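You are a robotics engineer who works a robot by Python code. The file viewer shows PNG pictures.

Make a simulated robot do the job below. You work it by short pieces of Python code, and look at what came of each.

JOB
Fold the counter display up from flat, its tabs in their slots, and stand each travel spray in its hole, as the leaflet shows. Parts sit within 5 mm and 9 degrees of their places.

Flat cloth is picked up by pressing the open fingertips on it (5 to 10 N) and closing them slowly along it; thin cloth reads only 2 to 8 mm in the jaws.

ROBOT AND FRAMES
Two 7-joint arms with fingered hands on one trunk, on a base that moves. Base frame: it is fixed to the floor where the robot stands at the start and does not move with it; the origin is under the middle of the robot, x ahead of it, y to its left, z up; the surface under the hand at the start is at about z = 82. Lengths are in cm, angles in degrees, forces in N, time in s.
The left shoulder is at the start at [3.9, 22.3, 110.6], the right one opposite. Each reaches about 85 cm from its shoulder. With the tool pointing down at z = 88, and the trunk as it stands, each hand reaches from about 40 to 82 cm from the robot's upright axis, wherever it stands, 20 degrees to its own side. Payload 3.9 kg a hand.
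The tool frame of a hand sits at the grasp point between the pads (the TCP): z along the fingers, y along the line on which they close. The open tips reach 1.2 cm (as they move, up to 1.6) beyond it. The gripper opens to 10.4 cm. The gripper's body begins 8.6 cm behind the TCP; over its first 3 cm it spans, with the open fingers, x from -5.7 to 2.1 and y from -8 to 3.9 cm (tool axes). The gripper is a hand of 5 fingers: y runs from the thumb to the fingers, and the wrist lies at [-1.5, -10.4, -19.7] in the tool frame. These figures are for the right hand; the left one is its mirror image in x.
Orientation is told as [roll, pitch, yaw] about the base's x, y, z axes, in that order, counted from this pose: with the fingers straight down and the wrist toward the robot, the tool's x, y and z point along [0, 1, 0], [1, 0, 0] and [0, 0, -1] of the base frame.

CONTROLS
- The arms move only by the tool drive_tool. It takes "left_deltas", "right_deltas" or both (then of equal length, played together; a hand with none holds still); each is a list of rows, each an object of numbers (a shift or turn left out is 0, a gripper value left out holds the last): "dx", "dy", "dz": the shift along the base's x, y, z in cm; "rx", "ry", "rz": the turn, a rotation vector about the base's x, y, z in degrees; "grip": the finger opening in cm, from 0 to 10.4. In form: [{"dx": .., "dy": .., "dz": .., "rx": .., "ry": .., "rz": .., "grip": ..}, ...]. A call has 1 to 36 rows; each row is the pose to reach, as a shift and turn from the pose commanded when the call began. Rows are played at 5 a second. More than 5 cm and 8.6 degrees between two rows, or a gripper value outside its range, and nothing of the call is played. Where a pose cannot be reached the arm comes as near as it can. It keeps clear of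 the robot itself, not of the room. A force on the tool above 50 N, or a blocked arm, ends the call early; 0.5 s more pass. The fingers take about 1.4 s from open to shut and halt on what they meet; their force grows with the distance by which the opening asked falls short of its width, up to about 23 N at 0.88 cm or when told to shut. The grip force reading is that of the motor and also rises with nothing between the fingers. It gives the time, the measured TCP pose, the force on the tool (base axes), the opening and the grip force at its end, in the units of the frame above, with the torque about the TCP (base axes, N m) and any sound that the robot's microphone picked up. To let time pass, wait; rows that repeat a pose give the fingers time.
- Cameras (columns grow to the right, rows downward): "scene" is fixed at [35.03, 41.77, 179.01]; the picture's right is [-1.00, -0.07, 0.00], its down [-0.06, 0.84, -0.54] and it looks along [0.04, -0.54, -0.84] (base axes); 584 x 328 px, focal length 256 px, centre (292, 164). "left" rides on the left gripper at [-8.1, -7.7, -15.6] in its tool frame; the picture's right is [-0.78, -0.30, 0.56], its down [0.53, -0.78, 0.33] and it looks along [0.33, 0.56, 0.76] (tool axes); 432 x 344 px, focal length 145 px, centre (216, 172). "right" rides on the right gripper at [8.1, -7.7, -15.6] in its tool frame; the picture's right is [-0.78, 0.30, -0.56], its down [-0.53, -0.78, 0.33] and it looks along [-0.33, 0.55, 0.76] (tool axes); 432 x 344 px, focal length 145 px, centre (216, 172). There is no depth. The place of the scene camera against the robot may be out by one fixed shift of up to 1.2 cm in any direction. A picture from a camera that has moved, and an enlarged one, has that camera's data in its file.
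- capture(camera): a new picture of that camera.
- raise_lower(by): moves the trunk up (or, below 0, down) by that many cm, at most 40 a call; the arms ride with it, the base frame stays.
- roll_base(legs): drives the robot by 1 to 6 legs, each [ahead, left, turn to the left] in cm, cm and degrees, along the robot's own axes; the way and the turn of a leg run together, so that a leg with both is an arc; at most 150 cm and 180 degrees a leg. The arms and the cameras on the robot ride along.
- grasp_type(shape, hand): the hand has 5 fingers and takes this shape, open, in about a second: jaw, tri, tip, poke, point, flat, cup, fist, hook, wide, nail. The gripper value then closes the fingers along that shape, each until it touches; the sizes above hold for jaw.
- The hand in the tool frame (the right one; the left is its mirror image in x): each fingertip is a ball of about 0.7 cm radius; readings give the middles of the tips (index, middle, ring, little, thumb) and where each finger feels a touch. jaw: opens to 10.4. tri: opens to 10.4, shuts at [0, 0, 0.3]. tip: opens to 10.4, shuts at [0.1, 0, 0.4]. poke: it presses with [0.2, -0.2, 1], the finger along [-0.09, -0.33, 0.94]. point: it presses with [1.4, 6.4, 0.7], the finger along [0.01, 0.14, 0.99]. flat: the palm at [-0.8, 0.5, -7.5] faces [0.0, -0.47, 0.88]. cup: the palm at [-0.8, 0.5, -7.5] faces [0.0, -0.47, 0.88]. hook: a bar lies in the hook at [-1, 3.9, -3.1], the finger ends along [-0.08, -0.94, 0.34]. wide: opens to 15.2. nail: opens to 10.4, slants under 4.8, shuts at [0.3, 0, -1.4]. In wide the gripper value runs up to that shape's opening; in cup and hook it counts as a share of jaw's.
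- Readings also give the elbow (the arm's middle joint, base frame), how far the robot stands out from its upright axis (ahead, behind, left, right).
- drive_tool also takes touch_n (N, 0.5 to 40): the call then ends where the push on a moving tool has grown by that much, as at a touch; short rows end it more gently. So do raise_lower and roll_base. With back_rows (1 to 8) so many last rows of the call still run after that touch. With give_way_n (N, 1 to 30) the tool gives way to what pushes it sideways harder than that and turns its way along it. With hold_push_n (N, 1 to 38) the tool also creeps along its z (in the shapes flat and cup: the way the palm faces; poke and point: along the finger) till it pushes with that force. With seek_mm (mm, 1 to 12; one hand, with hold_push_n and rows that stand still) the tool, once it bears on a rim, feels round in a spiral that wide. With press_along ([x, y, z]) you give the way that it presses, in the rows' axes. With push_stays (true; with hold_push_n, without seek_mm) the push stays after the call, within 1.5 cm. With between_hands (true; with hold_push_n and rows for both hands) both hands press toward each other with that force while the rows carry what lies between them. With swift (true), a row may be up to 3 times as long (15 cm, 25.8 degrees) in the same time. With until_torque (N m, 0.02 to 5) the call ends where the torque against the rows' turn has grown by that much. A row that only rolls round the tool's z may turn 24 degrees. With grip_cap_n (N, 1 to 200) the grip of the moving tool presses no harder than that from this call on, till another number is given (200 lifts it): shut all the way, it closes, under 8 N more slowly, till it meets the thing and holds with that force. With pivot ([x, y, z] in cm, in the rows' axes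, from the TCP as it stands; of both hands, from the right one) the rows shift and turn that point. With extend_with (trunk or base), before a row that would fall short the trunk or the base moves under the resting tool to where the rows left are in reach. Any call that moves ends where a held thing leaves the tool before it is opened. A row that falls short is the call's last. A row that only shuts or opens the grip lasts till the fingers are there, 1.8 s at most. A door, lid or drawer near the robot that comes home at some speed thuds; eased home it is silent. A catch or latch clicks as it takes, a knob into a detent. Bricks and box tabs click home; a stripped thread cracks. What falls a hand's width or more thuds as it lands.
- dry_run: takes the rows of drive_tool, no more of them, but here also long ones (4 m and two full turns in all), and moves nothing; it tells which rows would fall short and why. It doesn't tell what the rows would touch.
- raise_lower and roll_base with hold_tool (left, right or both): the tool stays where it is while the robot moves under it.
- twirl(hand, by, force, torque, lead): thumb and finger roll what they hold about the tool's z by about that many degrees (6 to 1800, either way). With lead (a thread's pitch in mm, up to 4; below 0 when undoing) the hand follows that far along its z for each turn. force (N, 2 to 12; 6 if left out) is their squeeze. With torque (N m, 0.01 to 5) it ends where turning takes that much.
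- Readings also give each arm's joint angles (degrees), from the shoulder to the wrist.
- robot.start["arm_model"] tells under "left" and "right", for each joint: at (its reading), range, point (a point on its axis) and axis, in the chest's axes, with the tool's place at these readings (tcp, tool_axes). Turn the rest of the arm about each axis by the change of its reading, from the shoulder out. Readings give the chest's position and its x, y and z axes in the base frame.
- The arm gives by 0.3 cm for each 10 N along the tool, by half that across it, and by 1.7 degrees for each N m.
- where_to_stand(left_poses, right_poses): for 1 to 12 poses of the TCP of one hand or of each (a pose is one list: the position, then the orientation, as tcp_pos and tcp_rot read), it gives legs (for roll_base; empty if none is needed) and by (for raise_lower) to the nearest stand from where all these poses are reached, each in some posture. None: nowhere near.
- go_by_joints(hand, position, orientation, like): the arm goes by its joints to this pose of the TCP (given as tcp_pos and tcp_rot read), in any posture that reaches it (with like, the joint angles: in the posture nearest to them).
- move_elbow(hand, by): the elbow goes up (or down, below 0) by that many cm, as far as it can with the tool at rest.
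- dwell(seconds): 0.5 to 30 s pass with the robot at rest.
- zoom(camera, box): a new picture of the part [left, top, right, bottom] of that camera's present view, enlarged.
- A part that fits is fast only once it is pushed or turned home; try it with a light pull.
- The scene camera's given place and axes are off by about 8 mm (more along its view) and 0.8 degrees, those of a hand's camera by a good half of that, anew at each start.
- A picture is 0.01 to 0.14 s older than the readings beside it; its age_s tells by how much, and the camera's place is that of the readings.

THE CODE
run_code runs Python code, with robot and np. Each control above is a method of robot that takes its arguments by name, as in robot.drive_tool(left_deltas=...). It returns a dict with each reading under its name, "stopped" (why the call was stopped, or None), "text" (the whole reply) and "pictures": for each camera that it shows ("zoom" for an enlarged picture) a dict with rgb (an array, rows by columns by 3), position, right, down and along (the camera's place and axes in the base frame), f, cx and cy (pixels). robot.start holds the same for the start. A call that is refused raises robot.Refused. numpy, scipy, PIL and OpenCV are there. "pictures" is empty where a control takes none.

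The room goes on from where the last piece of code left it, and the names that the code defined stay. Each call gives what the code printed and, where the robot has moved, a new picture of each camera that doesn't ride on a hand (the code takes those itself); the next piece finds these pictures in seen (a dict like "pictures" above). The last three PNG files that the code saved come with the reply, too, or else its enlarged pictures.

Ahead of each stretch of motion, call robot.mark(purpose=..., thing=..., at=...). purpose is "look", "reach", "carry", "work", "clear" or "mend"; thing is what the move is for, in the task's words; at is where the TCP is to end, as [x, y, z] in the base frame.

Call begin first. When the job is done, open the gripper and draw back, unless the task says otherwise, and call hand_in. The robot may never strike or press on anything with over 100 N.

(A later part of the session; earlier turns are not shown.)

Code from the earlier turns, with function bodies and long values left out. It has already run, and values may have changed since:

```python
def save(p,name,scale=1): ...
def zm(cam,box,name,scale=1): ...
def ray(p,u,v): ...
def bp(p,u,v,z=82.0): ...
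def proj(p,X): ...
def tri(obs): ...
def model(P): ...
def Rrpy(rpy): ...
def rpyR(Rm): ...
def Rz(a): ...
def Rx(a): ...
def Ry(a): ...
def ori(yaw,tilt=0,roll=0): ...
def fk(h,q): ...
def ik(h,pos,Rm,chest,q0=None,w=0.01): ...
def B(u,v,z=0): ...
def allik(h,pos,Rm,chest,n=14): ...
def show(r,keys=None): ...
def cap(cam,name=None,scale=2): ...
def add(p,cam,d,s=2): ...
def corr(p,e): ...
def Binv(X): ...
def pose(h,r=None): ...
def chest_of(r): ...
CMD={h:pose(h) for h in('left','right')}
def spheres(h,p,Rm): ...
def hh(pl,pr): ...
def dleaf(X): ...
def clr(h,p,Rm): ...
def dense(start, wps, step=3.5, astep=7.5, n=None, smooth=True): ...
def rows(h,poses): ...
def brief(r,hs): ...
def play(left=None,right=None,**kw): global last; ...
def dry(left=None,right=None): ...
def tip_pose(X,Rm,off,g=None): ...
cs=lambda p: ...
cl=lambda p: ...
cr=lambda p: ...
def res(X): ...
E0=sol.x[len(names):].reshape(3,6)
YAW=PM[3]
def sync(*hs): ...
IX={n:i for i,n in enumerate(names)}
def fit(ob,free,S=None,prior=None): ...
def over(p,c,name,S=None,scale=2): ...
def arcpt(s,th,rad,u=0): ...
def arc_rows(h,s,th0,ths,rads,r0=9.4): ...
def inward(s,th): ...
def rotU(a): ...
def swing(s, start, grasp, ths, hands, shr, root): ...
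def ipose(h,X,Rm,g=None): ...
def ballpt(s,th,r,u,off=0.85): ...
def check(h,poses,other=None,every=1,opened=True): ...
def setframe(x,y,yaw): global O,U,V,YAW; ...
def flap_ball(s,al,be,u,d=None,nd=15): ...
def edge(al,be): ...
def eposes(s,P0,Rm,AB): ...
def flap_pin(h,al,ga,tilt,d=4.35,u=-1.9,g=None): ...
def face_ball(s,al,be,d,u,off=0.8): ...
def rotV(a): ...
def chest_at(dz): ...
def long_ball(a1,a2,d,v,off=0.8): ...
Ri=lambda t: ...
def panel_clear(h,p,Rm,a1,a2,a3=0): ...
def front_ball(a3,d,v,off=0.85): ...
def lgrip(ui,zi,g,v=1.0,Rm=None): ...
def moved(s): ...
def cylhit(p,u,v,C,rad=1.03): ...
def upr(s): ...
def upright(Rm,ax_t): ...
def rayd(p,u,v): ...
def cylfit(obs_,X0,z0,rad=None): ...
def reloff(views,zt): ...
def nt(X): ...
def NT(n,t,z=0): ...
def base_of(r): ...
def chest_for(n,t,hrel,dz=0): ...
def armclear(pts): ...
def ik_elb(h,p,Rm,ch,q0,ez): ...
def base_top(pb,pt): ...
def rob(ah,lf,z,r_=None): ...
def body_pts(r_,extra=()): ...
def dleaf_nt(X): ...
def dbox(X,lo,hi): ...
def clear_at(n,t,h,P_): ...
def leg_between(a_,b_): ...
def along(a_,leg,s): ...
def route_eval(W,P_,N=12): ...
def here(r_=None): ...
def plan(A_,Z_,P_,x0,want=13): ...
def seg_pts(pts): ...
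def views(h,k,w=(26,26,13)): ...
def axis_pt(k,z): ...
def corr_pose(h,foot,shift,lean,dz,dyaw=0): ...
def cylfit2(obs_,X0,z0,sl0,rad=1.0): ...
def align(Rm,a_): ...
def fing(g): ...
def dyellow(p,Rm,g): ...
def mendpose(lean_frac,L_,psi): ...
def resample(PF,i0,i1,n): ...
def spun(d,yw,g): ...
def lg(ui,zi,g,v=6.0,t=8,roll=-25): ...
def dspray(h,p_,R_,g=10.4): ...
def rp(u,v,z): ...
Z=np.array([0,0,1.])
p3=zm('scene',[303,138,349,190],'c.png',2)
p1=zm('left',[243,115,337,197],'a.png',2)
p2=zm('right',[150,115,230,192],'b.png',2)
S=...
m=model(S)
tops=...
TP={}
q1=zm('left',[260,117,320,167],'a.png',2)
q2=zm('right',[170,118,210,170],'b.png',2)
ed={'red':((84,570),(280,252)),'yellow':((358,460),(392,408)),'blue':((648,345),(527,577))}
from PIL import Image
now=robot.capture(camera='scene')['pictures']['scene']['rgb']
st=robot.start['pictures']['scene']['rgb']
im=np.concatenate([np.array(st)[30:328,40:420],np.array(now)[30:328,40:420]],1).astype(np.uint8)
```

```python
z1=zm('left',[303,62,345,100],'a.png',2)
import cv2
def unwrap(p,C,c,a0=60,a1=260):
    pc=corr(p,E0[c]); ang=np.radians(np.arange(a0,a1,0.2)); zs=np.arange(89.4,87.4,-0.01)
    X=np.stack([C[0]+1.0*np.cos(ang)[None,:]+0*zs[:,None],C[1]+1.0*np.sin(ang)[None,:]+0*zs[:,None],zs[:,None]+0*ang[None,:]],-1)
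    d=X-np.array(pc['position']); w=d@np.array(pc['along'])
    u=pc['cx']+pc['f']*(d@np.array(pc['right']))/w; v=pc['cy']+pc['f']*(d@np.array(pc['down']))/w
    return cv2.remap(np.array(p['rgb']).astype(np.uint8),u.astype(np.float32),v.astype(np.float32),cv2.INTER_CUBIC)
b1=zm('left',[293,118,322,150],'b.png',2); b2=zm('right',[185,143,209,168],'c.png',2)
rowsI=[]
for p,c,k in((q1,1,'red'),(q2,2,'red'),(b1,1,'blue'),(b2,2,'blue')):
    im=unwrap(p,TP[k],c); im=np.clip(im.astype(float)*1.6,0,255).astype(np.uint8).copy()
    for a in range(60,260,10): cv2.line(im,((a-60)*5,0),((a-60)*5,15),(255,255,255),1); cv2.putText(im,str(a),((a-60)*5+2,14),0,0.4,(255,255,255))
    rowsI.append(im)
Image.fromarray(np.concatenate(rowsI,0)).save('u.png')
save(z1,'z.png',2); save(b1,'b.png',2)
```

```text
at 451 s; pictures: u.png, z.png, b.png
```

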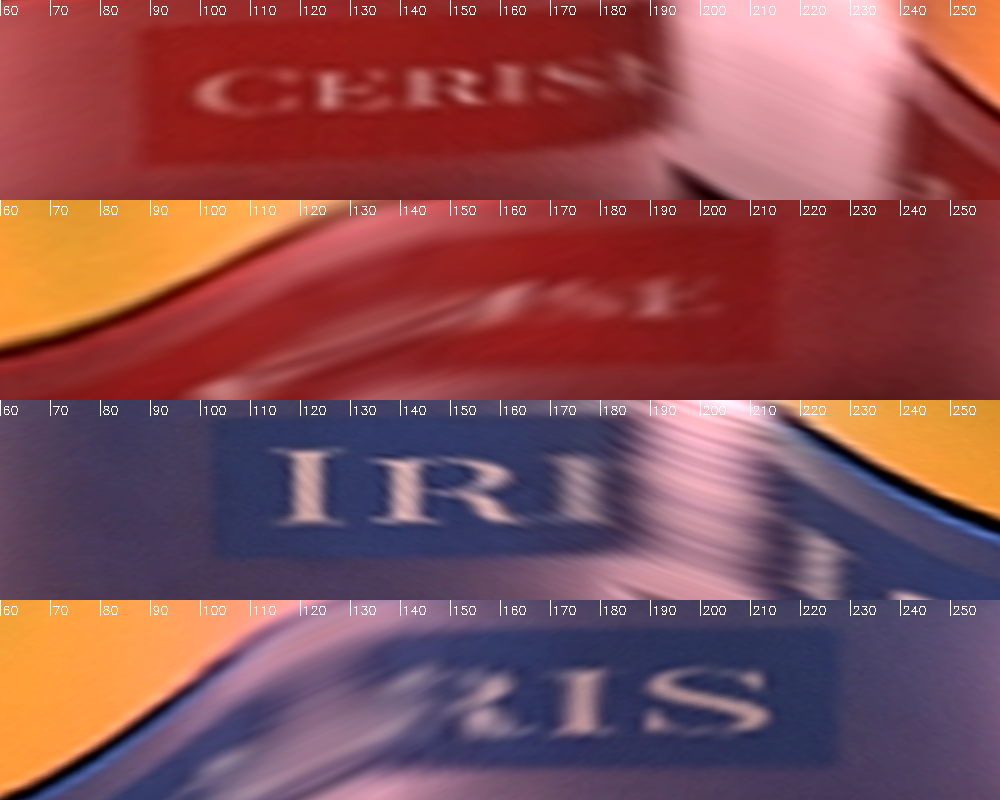

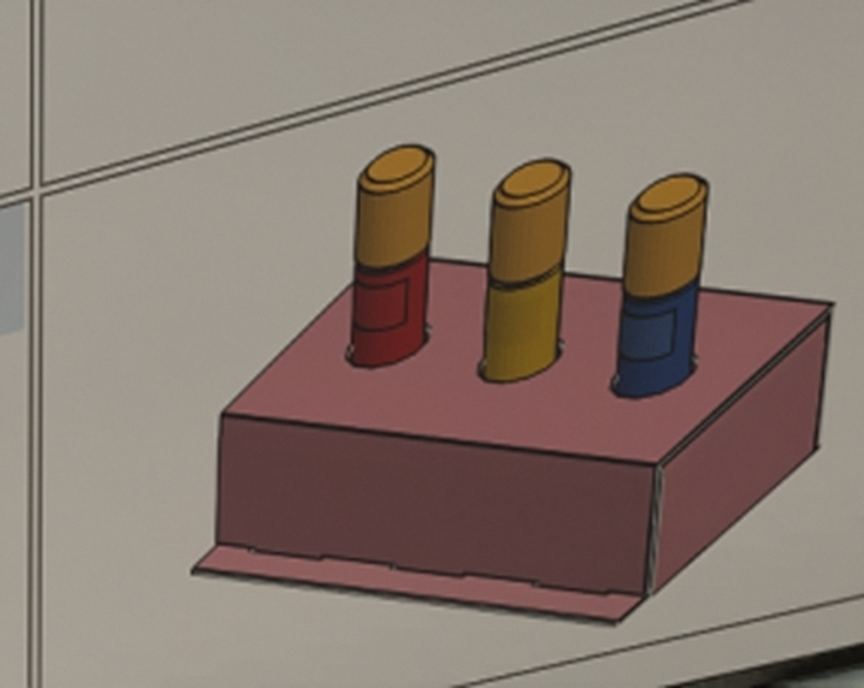

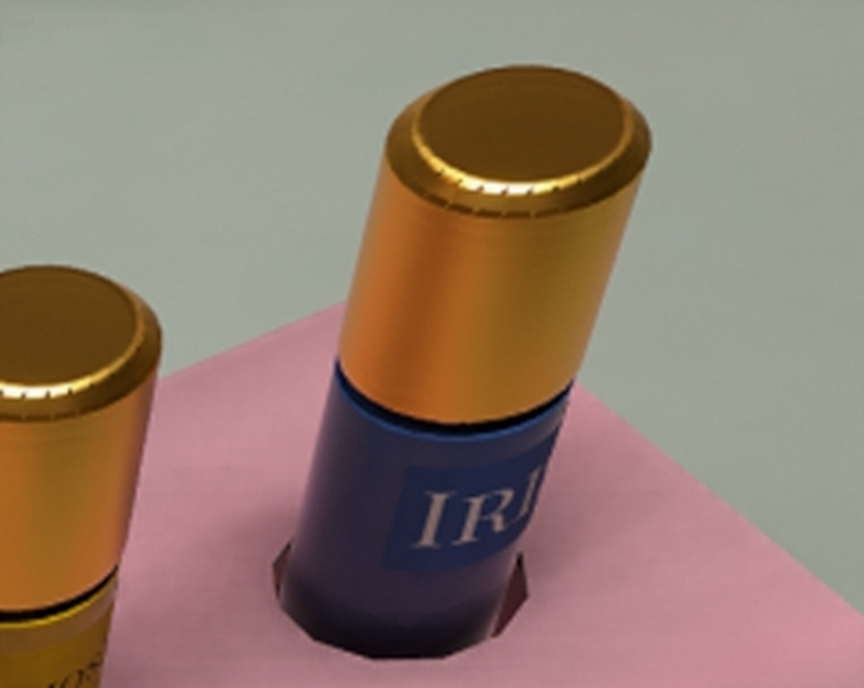

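```python
def flat(p,C,c):
    pc=corr(p,E0[c]); o=np.array(pc['position']); d=o[:2]-C[:2]; D=np.linalg.norm(d); d/=D; az=np.degrees(np.arctan2(d[1],d[0]))%360
    t=np.array([-d[1],d[0]]); ss=np.arange(-1.6,1.6,0.004); zs=np.arange(90.5,86.0,-0.01)
    X=np.stack([C[0]+t[0]*ss[None,:]+0*zs[:,None],C[1]+t[1]*ss[None,:]+0*zs[:,None],zs[:,None]+0*ss[None,:]],-1)
    e=X-o; w=e@np.array(pc['along'])
    u=pc['cx']+pc['f']*(e@np.array(pc['right']))/w; v=pc['cy']+pc['f']*(e@np.array(pc['down']))/w
    return cv2.remap(np.array(p['rgb']).astype(np.uint8),u.astype(np.float32),v.astype(np.float32),cv2.INTER_CUBIC),az,D
ims=[]
for p,c in((b1,1),(b2,2)):
    im,az,D=flat(p,TP['blue'],c); print(az,D); ims.append(np.clip(im*1.5,0,255).astype(np.uint8))
Image.fromarray(np.concatenate(ims,0)).save('u.png')
for p,c,d in((p1,1,{'FR':(760,440),'FL':(235,654),'tfR':(785,299),'tfL':(206,532),'btL':(86,340),'BL':(100,432),'eL':(210,613),'eR':(727,405)}),(p2,2,{'FR':(383,657),'FL':(154,307),'tfR':(419,560),'tfL':(167,195),'btR':(647,450),'btL':(384,126),'BR':(628,527),'eR':(420,633)})):
    fit([(p,c,d,2)],['x','y','yaw'],S=S)
```

```text
111.82966431476814 26.951860381858427
210.88281633372156 22.07851400883847
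{'x': 27.96, 'y': -20.29, 'yaw': -23.42} rms 1.08
{'x': 27.93, 'y': -20.37, 'yaw': -23.09} rms 1.18
at 451 s; pictures: u.png
```

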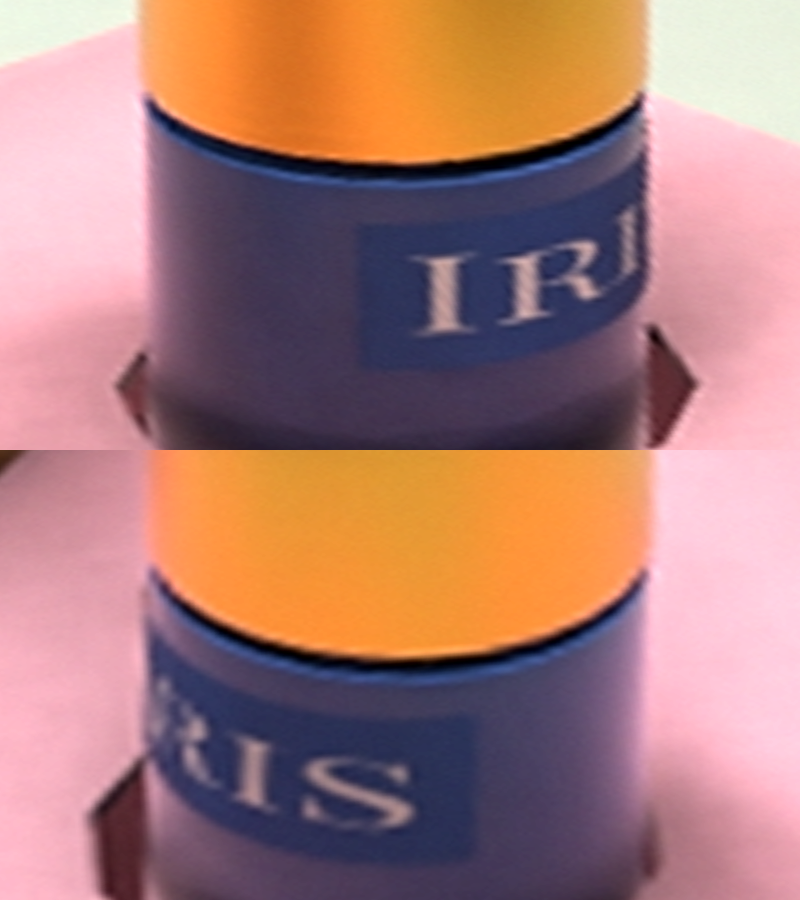

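```python
RT=ori(-5,0); Cb=TP['blue'].copy(); Cb[:2]=(Cb[:2]+B(-3.66,-4.5)[:2])/2
gT=np.array([Cb[0],Cb[1],91.4])-RT@np.array([0.03,0.13,0]); print(gT, pose('right')[0]-CMD['right'][0])
YA=TP['yellow'][:2]
p2_=dense((*CMD['right'],None),[(gT+np.array([-3,-2.5,6.0]),ori(0,0,6),None),(gT+Z*3.6,RT,None)],step=2.8,astep=6)
gs=np.linspace(9.6,4.8,len(p2_)); p2_=[(a_,b_,round(float(g),1)) for (a_,b_,_),g in zip(p2_,gs)]
p2_+=[(gT+Z*d,RT,g) for d,g in ((2.6,4.6),(1.6,4.4),(0.7,4.1),(0.2,3.8),(0,3.6))]
for p,R,g in p2_: print(p.round(1),g,dyellow(p,R,g),hh(pose('left'),(p,R))[0],clr('right',p,R)[1],round(min((p+R@np.array(c_))[2]-rad for c_,rad in fing(g)),1))
dry(right=p2_+[(gT,ori(-15),3.6)])
```

```text
[ 22.73 -23.07  91.4 ] [-0.09  0.11  0.02]
[ 12.3 -32.3  98.8] 9.6 13.0 29.6 21.7 97.4
[ 13.8 -30.9  98.6] 8.9 11.5 26.5 21.7 97.1
[ 15.5 -29.3  98.2] 8.2 9.7 22.8 21.7 96.8
[ 17.3 -27.8  97.9] 7.5 8.0 19.2 21.7 96.5
[ 19.1 -26.2  97.5] 6.9 6.4 15.8 21.7 96.3
[ 20.7 -24.8  96.6] 6.2 4.7 12.9 21.3 95.4
[ 22.  -23.7  95.6] 5.5 3.3 11.1 20.8 94.4
[ 22.7 -23.1  95. ] 4.8 2.6 10.3 20.6 93.9
[ 22.7 -23.1  94. ] 4.6 2.1 10.6 20.1 92.9
[ 22.7 -23.1  93. ] 4.4 1.8 11.0 19.6 91.9
[ 22.7 -23.1  92.1] 4.1 1.8 11.3 19.2 91.0
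[ 22.7 -23.1  91.6] 3.8 1.7 11.5 18.9 90.5
[ 22.7 -23.1  91.4] 3.6 1.7 11.6 18.8 90.3
every row is in reach
right fingertips at the last pose, as now bent (base frame): [[28.2, -24.7, 91.0], [22.0, -23.9, 96.0], [21.3, -25.4, 96.9], [20.9, -26.4, 97.5], [16.8, -21.5, 91.1]]
at 451 s; pictures: scene
```

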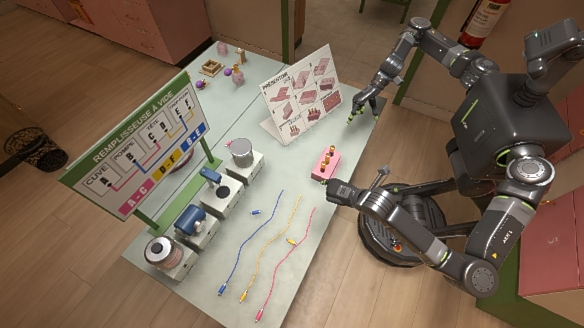

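```python
robot.mark(purpose='reach',thing='blue travel spray, label to the front',at=list(map(float,gT)))
r=robot.grasp_type(shape='tri',hand='right'); last=r
r=play(right=p2_); p,Rm=pose('right'); print('axis in tool',Rm.T@(np.array([*Cb[:2],91.1])-p),r['right_fingertips'])
c3=zm('right',[160,145,250,225],'r.png',2); b3=zm('left',[283,105,333,155],'l2.png',2); a3_=zm('scene',[315,135,345,165],'s.png',2)
```

```text
t 455.6 stopped None
right tcp [ 22.65 -23.11  91.31] B [-3.8  -4.65  9.06] rot [-0.2, 0.2, -5.2] F [0.4, 0.5, 0.3] w 4.15 gf 2.2 q [95.1, 17.3, -98.9, 92.9, 54.1, -77.5, 87.3]
   index [0.85 3.26 0.35] [-0.97 -2.83  8.7 ] thumb [ 0.01 -2.69  0.26] [-6.36 -5.48  8.81]
   right joints allow a turn about the tool's z of [100.0, -140.0]
axis in tool [0.08 0.21 0.21] [[0.85, 3.26, 0.35], [-0.85, 2.46, 0.4], [-2.43, -0.75, -5.49], [-3.69, -0.83, -6.21], [0.01, -2.69, 0.26]]
at 456 s; pictures: scene, r.png, l2.png, s.png
```

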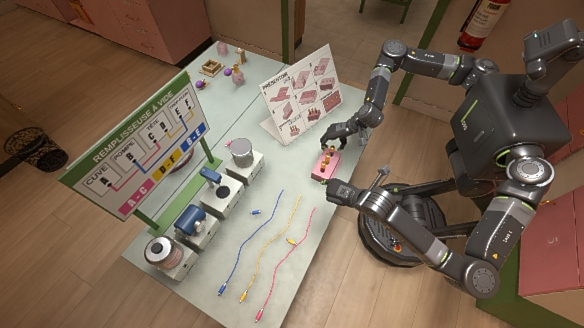

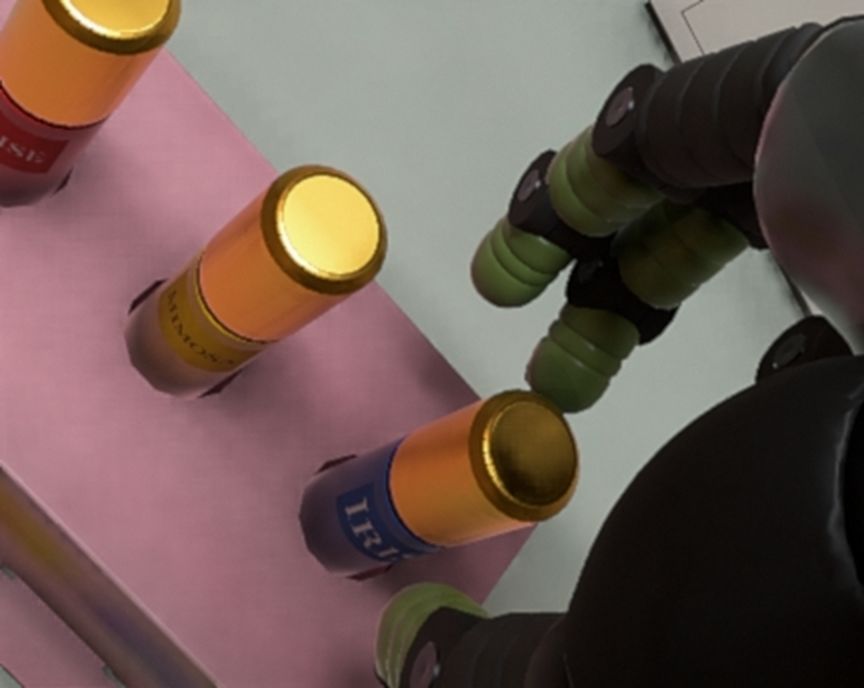

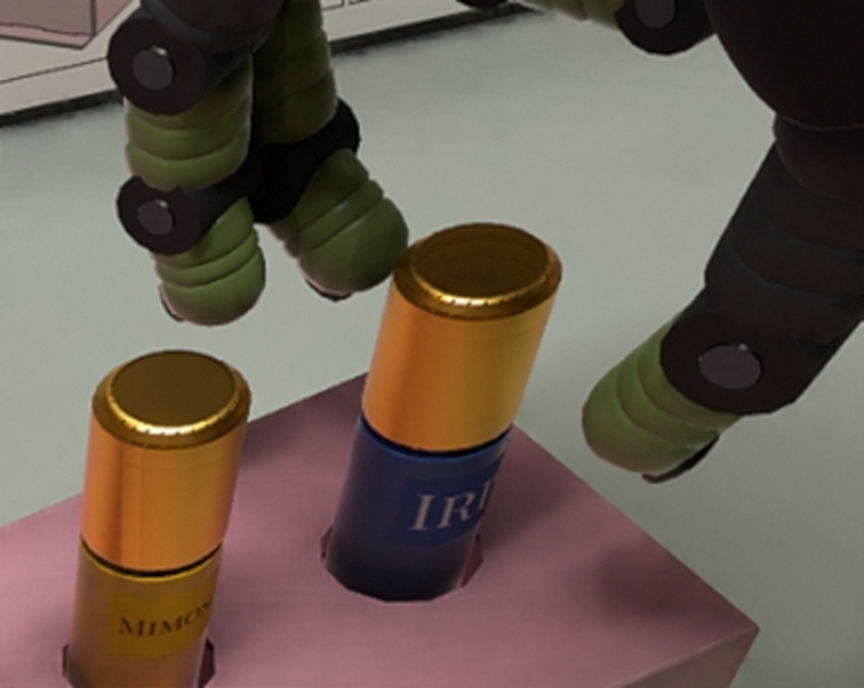

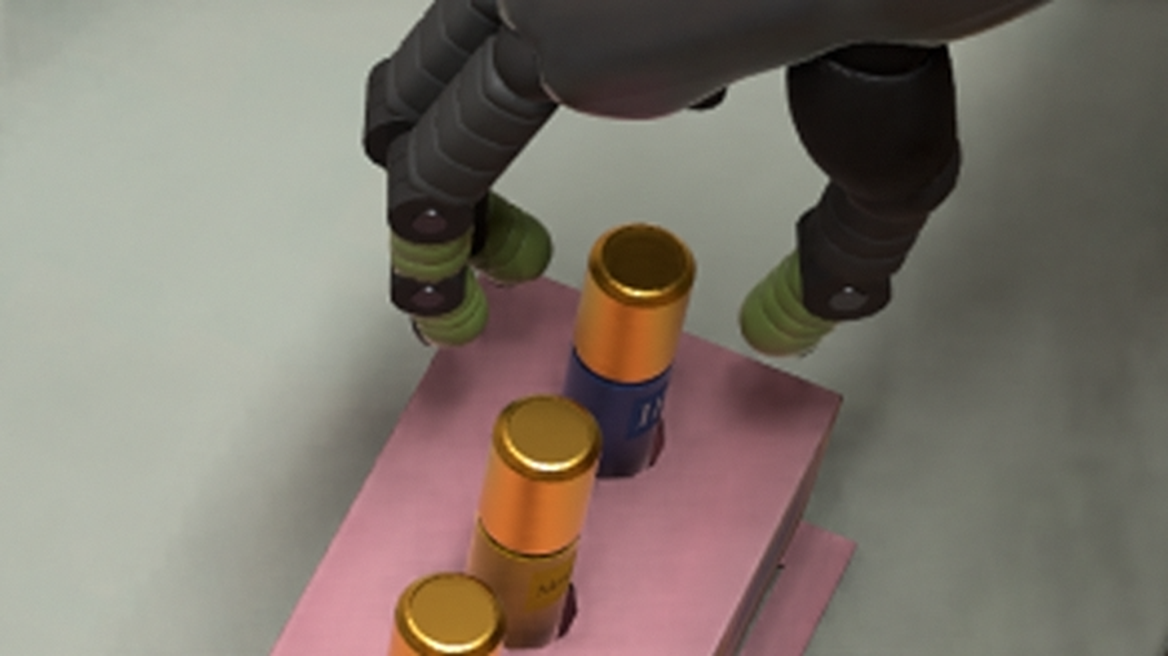

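```python
X1=bp(cr(c3),529/2,454/2,92.42); X2=tri([(cr(c3),529/2,454/2),(cl(b3),480/2,260/2),(cs(a3_),644/2,257/2)]); print(Rm.T@(X1-p),Rm.T@(X2[0]-p),X2[1])
robot.mark(purpose='work',thing='blue travel spray, label to the front',at=list(map(float,gT)))
r=play(right=[(gT,RT,g) for g in (3.0,2.5,2.5)],grip_cap_n=4); print(r['right_fingertips'])
c3=zm('right',[160,145,250,225],'r.png',2); b3=zm('left',[283,105,333,155],'l2.png',2)
```

```text
[-0.01  0.08 -1.11] [ 0.02  0.17 -1.15] [np.float64(0.1056561557814898), np.float64(0.13335714302365348), np.float64(0.03813664769313455)]
t 457.2 stopped None
right tcp [ 22.65 -23.1   91.31] B [-3.8  -4.64  9.06] rot [-0.2, 0.3, -5.2] F [1.0, -0.2, 0.3] w 2.64 gf 0.0 q [95.1, 17.3, -98.9, 92.9, 54.1, -77.5, 87.3]
   index [0.82 2.07 0.36] [-2.09 -3.22  8.69] thumb [-0.04 -2.1   0.29] [-5.79 -5.33  8.78]
   left_mean force [0.19, -0.08, 0.17]
   right_mean force [-0.12, 0.11, -0.11]
   right joints allow a turn about the tool's z of [100.0, -140.0]
[[0.82, 2.07, 0.36], [-0.83, 2.03, 0.42], [-2.43, -0.75, -5.49], [-3.69, -0.83, -6.21], [-0.04, -2.1, 0.29]]
at 457 s; pictures: scene, r.png, l2.png
```

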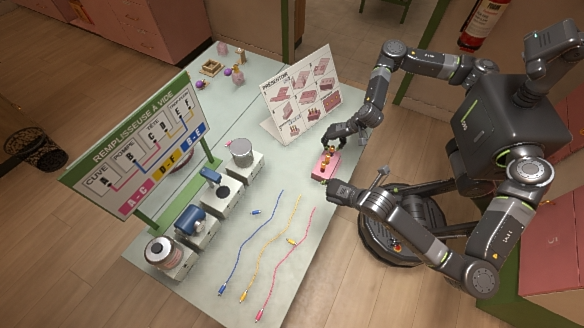

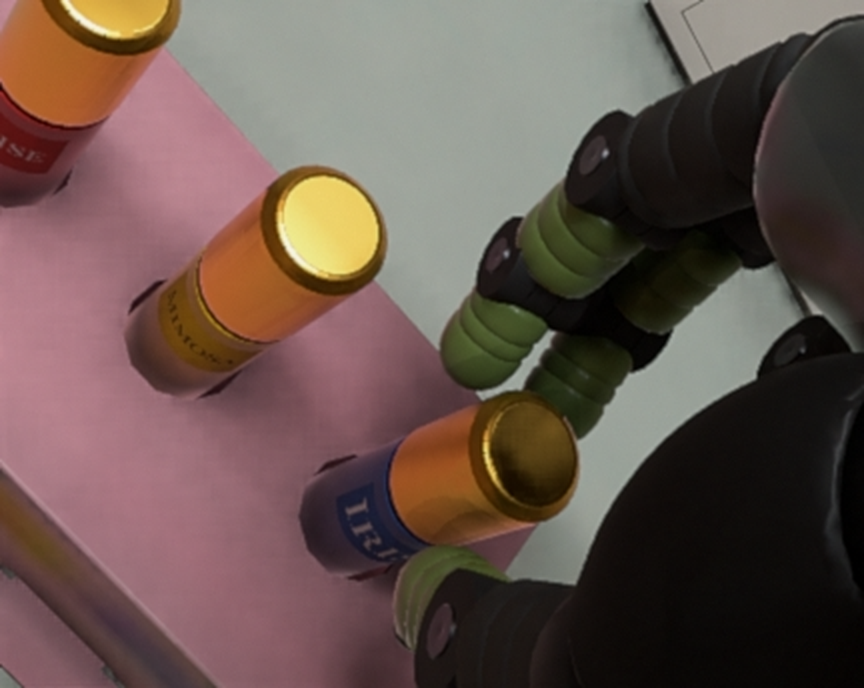

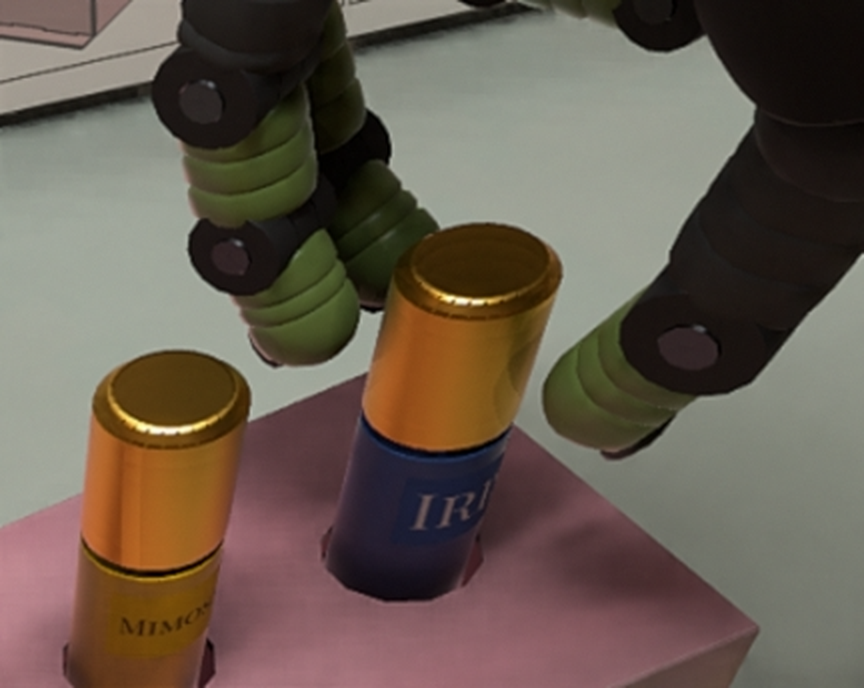

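```python
r=play(right=[(gT,RT,g) for g in (2.1,1.7,1.3,1.3,1.3)],grip_cap_n=4); print(r['right_fingertips'])
c3=zm('right',[160,145,250,225],'r.png',2); b3=zm('left',[293,118,322,150],'l2.png',2)
im,az,D=flat(b3,TP['blue'],1); print(az,D); Image.fromarray(np.clip(im*1.5,0,255).astype(np.uint8)).save('u.png')
```

```text
t 459.4 stopped None
right tcp [ 22.65 -23.1   91.3 ] B [-3.8  -4.64  9.05] rot [-0.2, 0.3, -5.2] F [0.4, 0.0, -0.9] w 1.78 gf 4.0 q [95.1, 17.3, -98.9, 92.9, 54.1, -77.5, 87.3]
   index [0.79 1.53 0.37] [-2.6  -3.42  8.67] thumb [ 0.06 -1.48  0.18] [-5.23 -5.05  8.88]
   left_mean force [-0.09, -0.15, 0.07]
   right_mean force [-0.09, -0.06, 0.09]
   right_touch [[0.57, 1.04, 0.45], [-0.51, 1.05, 0.36], None, None, [-0.01, -0.9, 0.19]]
   right joints allow a turn about the tool's z of [100.0, -140.0]
[[0.79, 1.53, 0.37], [-0.73, 1.48, 0.29], [-2.47, -0.65, -6.2], [-3.71, -0.76, -6.78], [0.06, -1.48, 0.18]]
111.89915351234067 26.792418173901307
at 459 s; pictures: scene, r.png, l2.png, u.png
```

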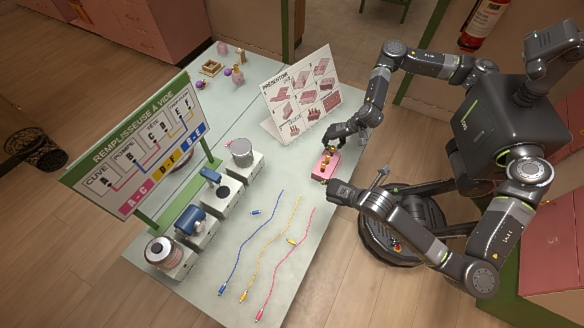

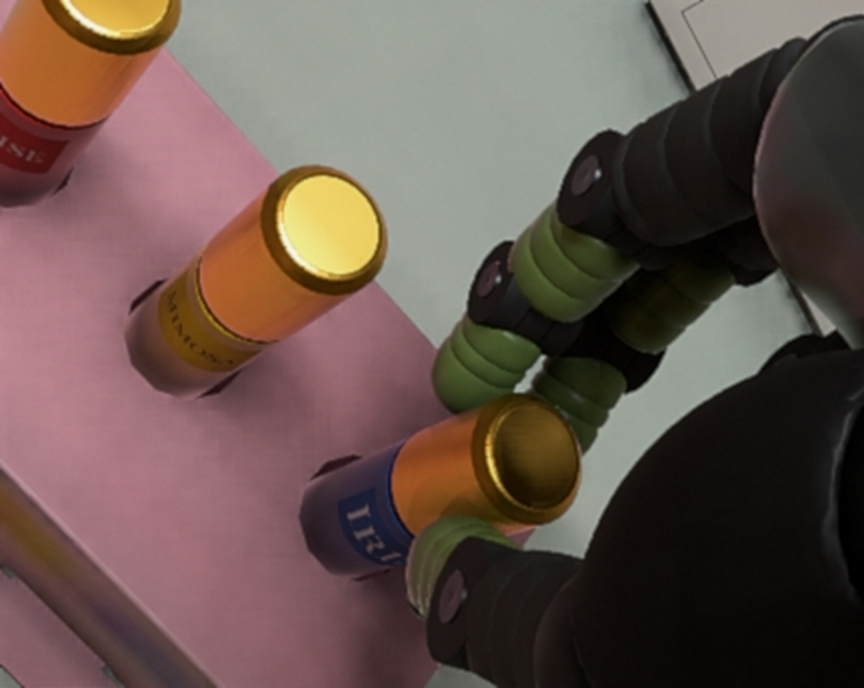

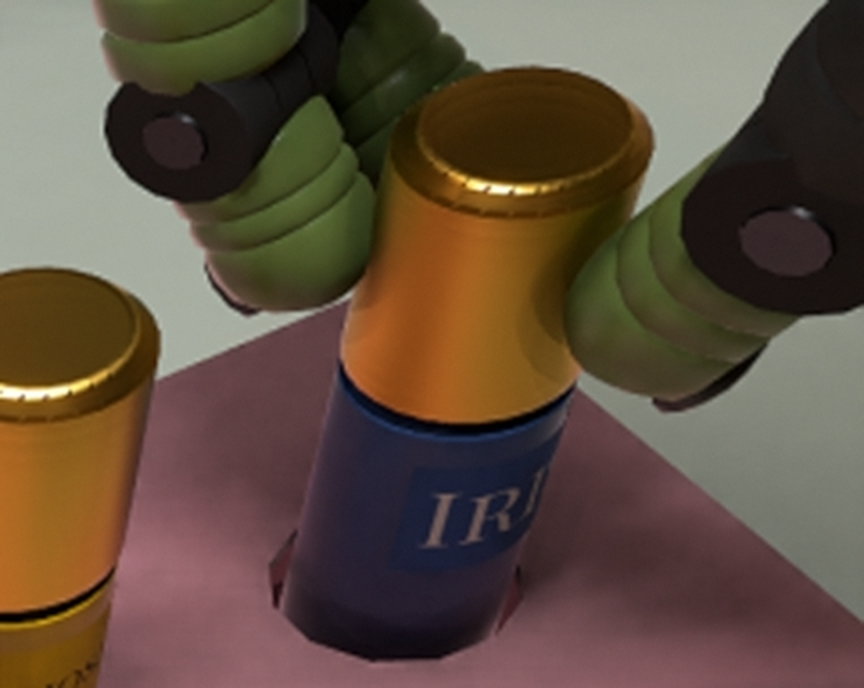

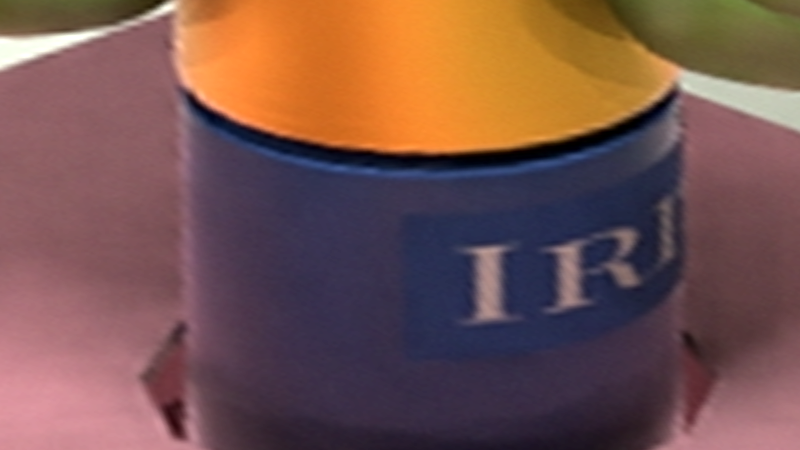

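```python
c_ax=gT+RT@np.array([0.02,0.13,0])
W=[]
for a in (-1.5,-4.5,-7.5,-9.7,-10.5):
    R_=ori(-5+a,0); W.append((c_ax-R_@np.array([0.02,0.13,0]),R_,None))
r=play(right=W); print(r['right_fingertips'])
c3=zm('right',[160,145,250,225],'r.png',2); b3=zm('left',[293,118,322,150],'l2.png',2)
im,az,D=flat(b3,TP['blue'],1); print(az,D); Image.fromarray(np.clip(im*1.5,0,255).astype(np.uint8)).save('u.png')
```

```text
t 460.9 stopped None
right tcp [ 22.7  -23.06  91.47] B [-3.77 -4.59  9.22] rot [-0.1, 0.0, -15.8] F [-0.1, 0.4, -0.8] w 1.78 gf 3.7 q [95.4, 14.0, -99.2, 90.3, 54.7, -84.0, 96.5]
   index [0.79 1.53 0.37] [-2.36 -3.6   8.85] thumb [ 0.06 -1.48  0.18] [-5.25 -4.72  9.04]
   right_touch [[0.46, 1.03, 0.43], [-0.54, 0.99, 0.24], None, None, [-0.1, -0.88, 0.15]]
   right joints allow a turn about the tool's z of [90.0, -150.0]
[[0.79, 1.53, 0.37], [-0.73, 1.48, 0.29], [-2.47, -0.65, -6.2], [-3.58, -0.75, -6.77], [0.06, -1.48, 0.18]]
111.89907223694264 26.79247399265861
at 461 s; pictures: scene, r.png, l2.png, u.png
```

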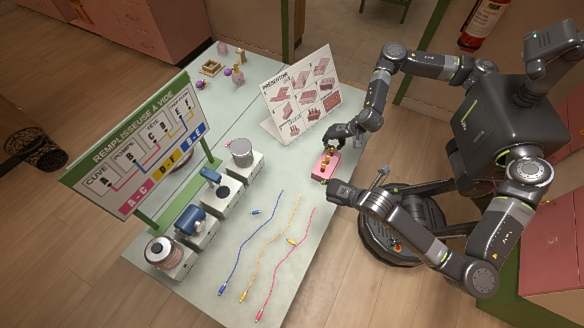

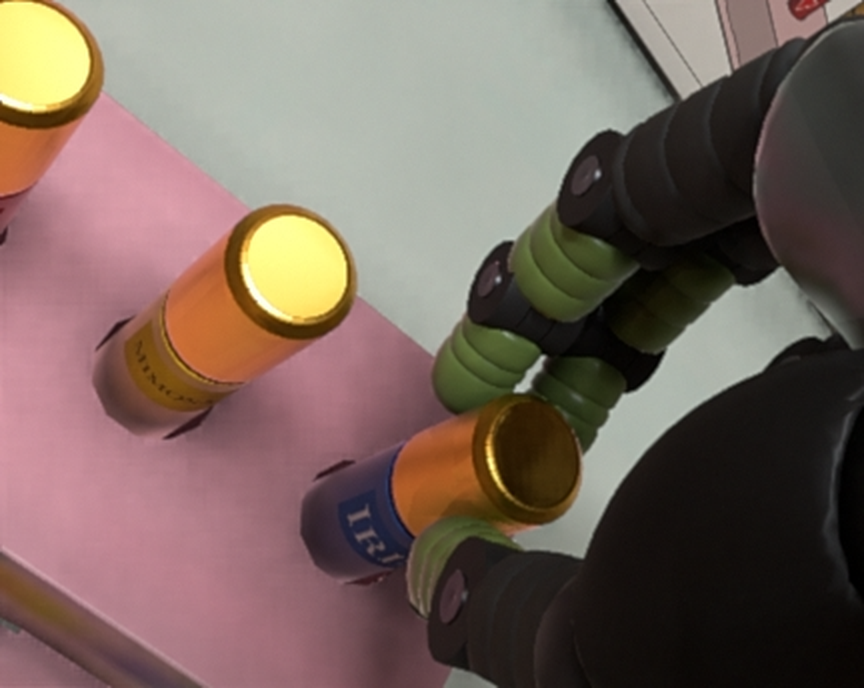

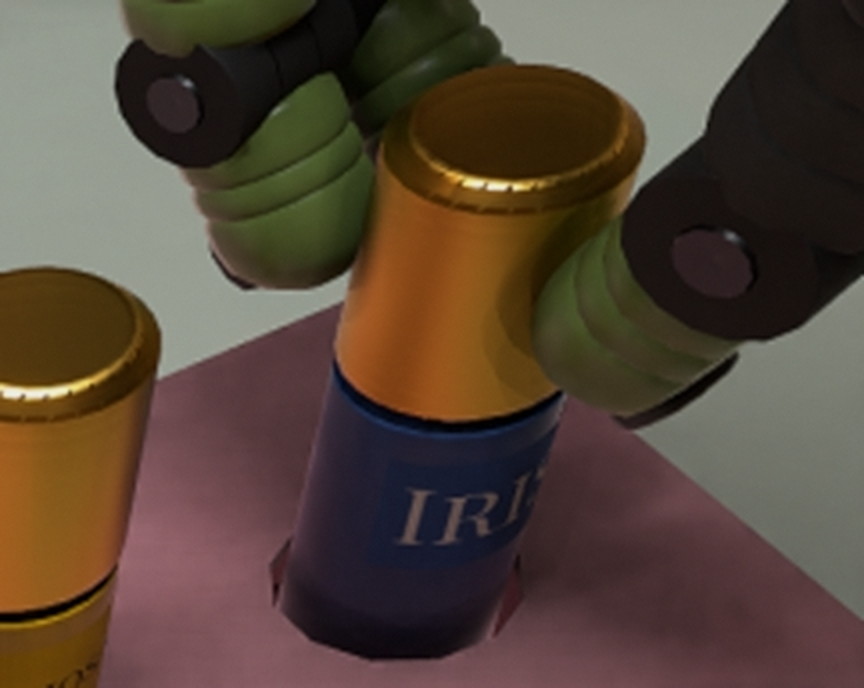

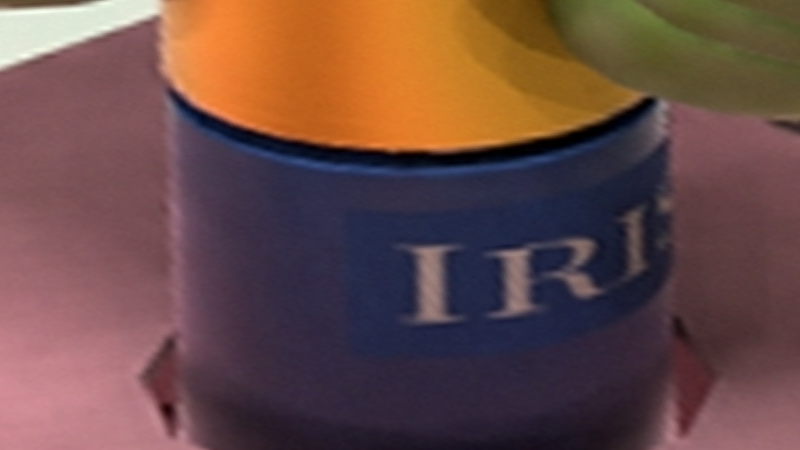

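```python
pc0,Rc=CMD['right']
pc0=pc0-Z*0.1
park=np.array([11.5,-32.5,100.])
W=[(pc0,Rc,g) for g in (2.2,3.0,3.7)]+[(pc0+Z*d,Rc,g) for d,g in ((0.7,4.2),(2.0,4.6),(3.6,5.2))]
W2=dense((pc0+Z*3.6,Rc,None),[(pc0+np.array([-2.5,-2.2,6.3]),ori(-9,0,4),None),(park,Rrpy([20,0,10]),None)],step=3.2,astep=6.5)
W+=[(a_,b_,round(float(g),1)) for (a_,b_,_),g in zip(W2,np.linspace(5.8,10.4,len(W2)))]
print([(dyellow(*w),hh(pose('left'),w[:2])[0]) for w in W])
robot.mark(purpose='clear',thing='blue travel spray',at=list(map(float,park)))
r=play(right=W,grip_cap_n=200); print(r.get('heard'))
p1=zm('left',[243,115,337,197],'a.png',2)
pp=robot.capture(camera='right')['pictures']['right']; uv=proj(cr(pp),B(-4,0,4.5))
p2=zm('right',[int(uv[0]-40),int(uv[1]-40),int(uv[0]+40),int(uv[1]+40)],'b.png',2)
p3=zm('scene',[303,138,349,190],'c.png',2)
```

```text
[(np.float64(1.9), np.float64(11.1)), (np.float64(2.0), np.float64(11.1)), (np.float64(2.2), np.float64(11.1)), (np.float64(2.3), np.float64(10.7)), (np.float64(2.4), np.float64(10.2)), (np.float64(3.1), np.float64(9.7)), (np.float64(4.0), np.float64(10.2)), (np.float64(5.8), np.float64(12.0)), (np.float64(7.6), np.float64(15.3)), (np.float64(9.4), np.float64(19.2)), (np.float64(11.4), np.float64(23.3)), (np.float64(13.2), np.float64(26.9)), (np.float64(14.0), np.float64(28.8))]
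t 465.1 stopped None
right tcp [ 11.63 -32.7  100.04] B [-10.13 -17.82  17.79] rot [19.9, 0.4, 9.7] F [-0.3, 0.4, 0.2] w 10.29 gf 0.1 q [96.7, 55.7, -87.6, 125.9, 68.4, -60.8, 73.4]
   index [0.93 5.81 0.31] [ -5.79 -13.83  17.77] thumb [ 0.   -6.01  0.24] [-15.21 -21.03  17.61]
   right joints allow a turn about the tool's z of [150.0, -220.0]
None
at 465 s; pictures: scene, a.png, b.png, c.png
```

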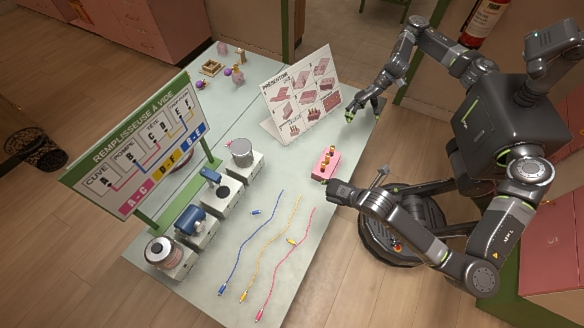

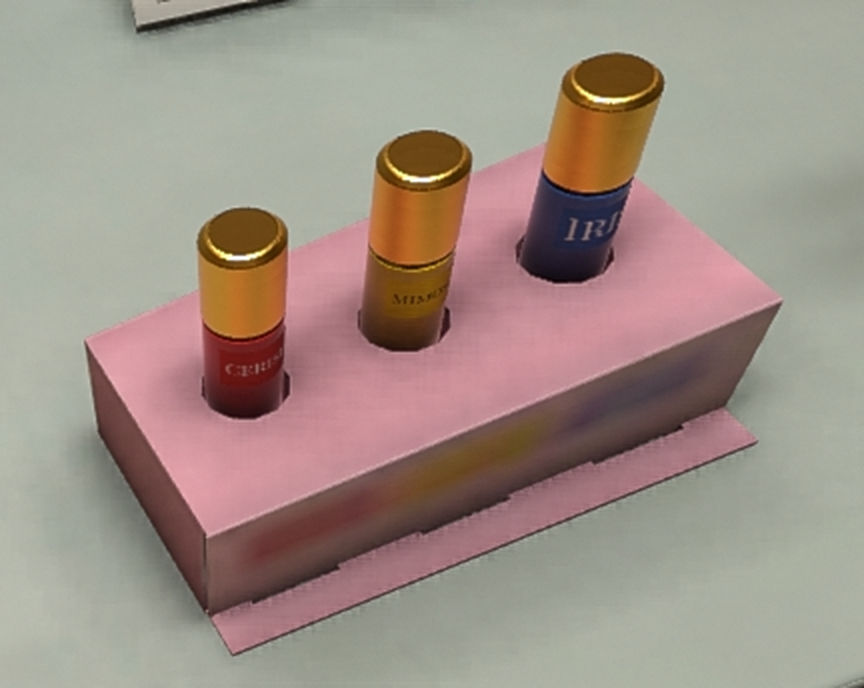

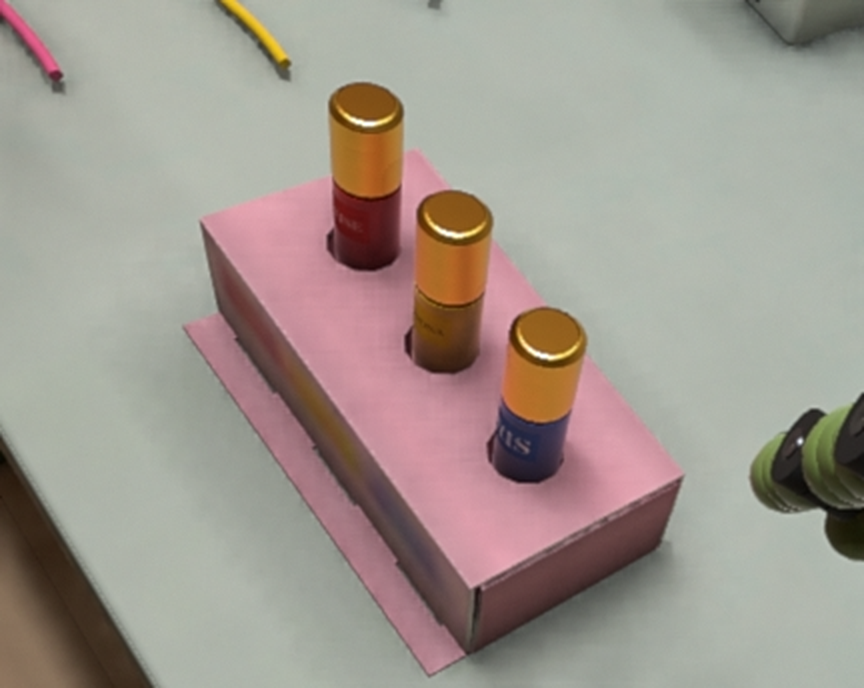

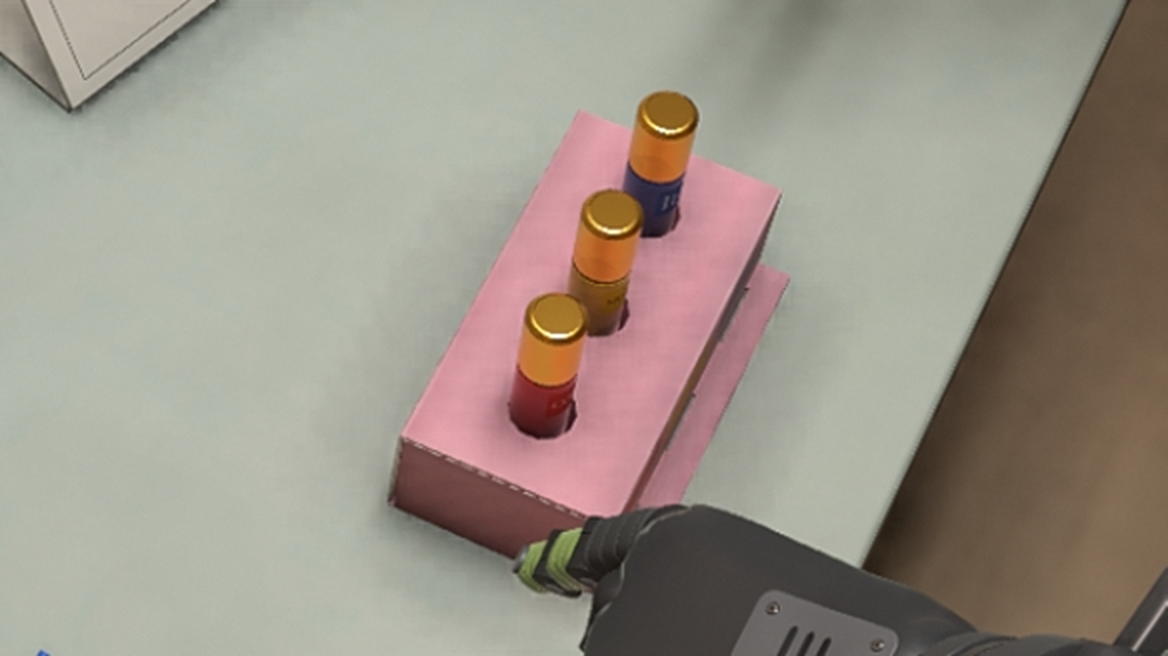

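```python
tops={'red':[(p1,243,231,1),(p2,367,102,2),(p3,556,316,0)],'yellow':[(p1,425,153,1),(p2,456,212,2),(p3,612,212,0)],'blue':[(p1,614,75,1),(p2,549,331,2),(p3,668,113,0)]}
for k,o in tops.items():
    X,e=tri([(corr(p,E0[c]),u/2,v/2) for p,u,v,c in o]); TP[k]=X; print(k,Binv(X).round(2),np.round(e,2))
pL=robot.capture(camera='left')['pictures']['left']
ims=[]
for k in TP:
    uv=proj(cl(pL),TP[k]-Z*4); z=robot.zoom(camera='left',box=[int(uv[0]-15),int(uv[1]-15),int(uv[0]+15),int(uv[1]+15)])['pictures']['zoom']
    im,az,D=flat(z,TP[k],1); print(k,az,D); ims.append(np.clip(im*1.5,0,255).astype(np.uint8)[100:400])
Image.fromarray(np.concatenate(ims,0)).save('u.png')
```

```text
red [-3.54  4.41 10.24] [0.19 0.11 0.1 ]
yellow [-3.53 -0.08 10.24] [0.19 0.12 0.1 ]
blue [-3.61 -4.58 10.26] [0.19 0.12 0.11]
red 128.96473847027482 21.276867873778528
yellow 119.3278545639772 23.709463181783605
blue 111.51028680094466 26.62804039350362
at 465 s; pictures: u.png
```

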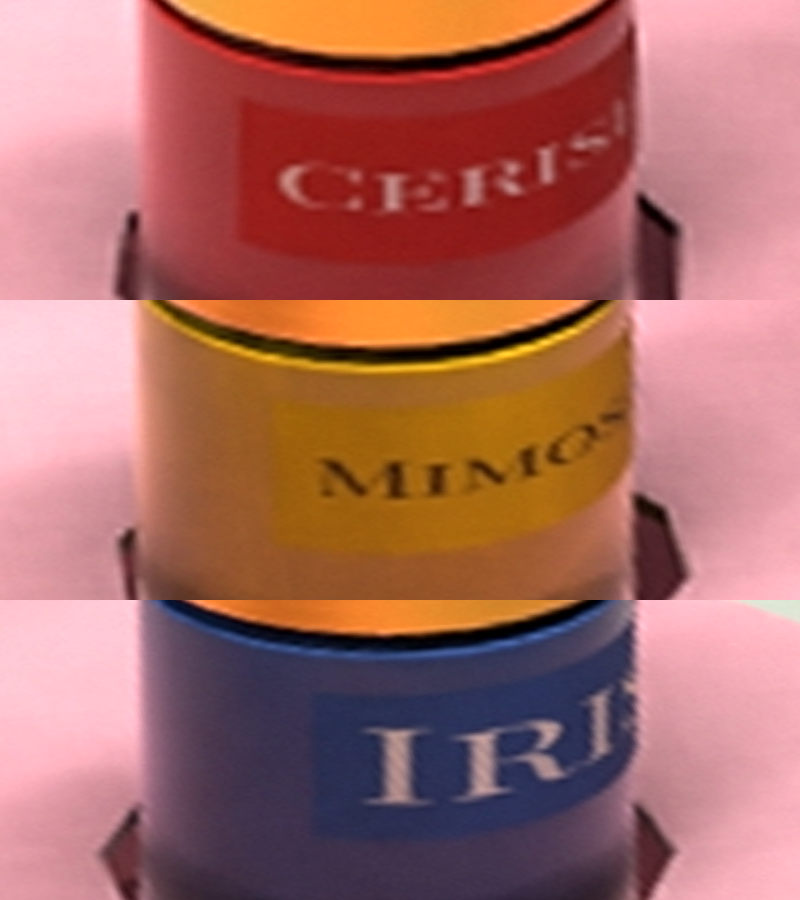

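Request:
hand_in()

```text
Handed in.
```

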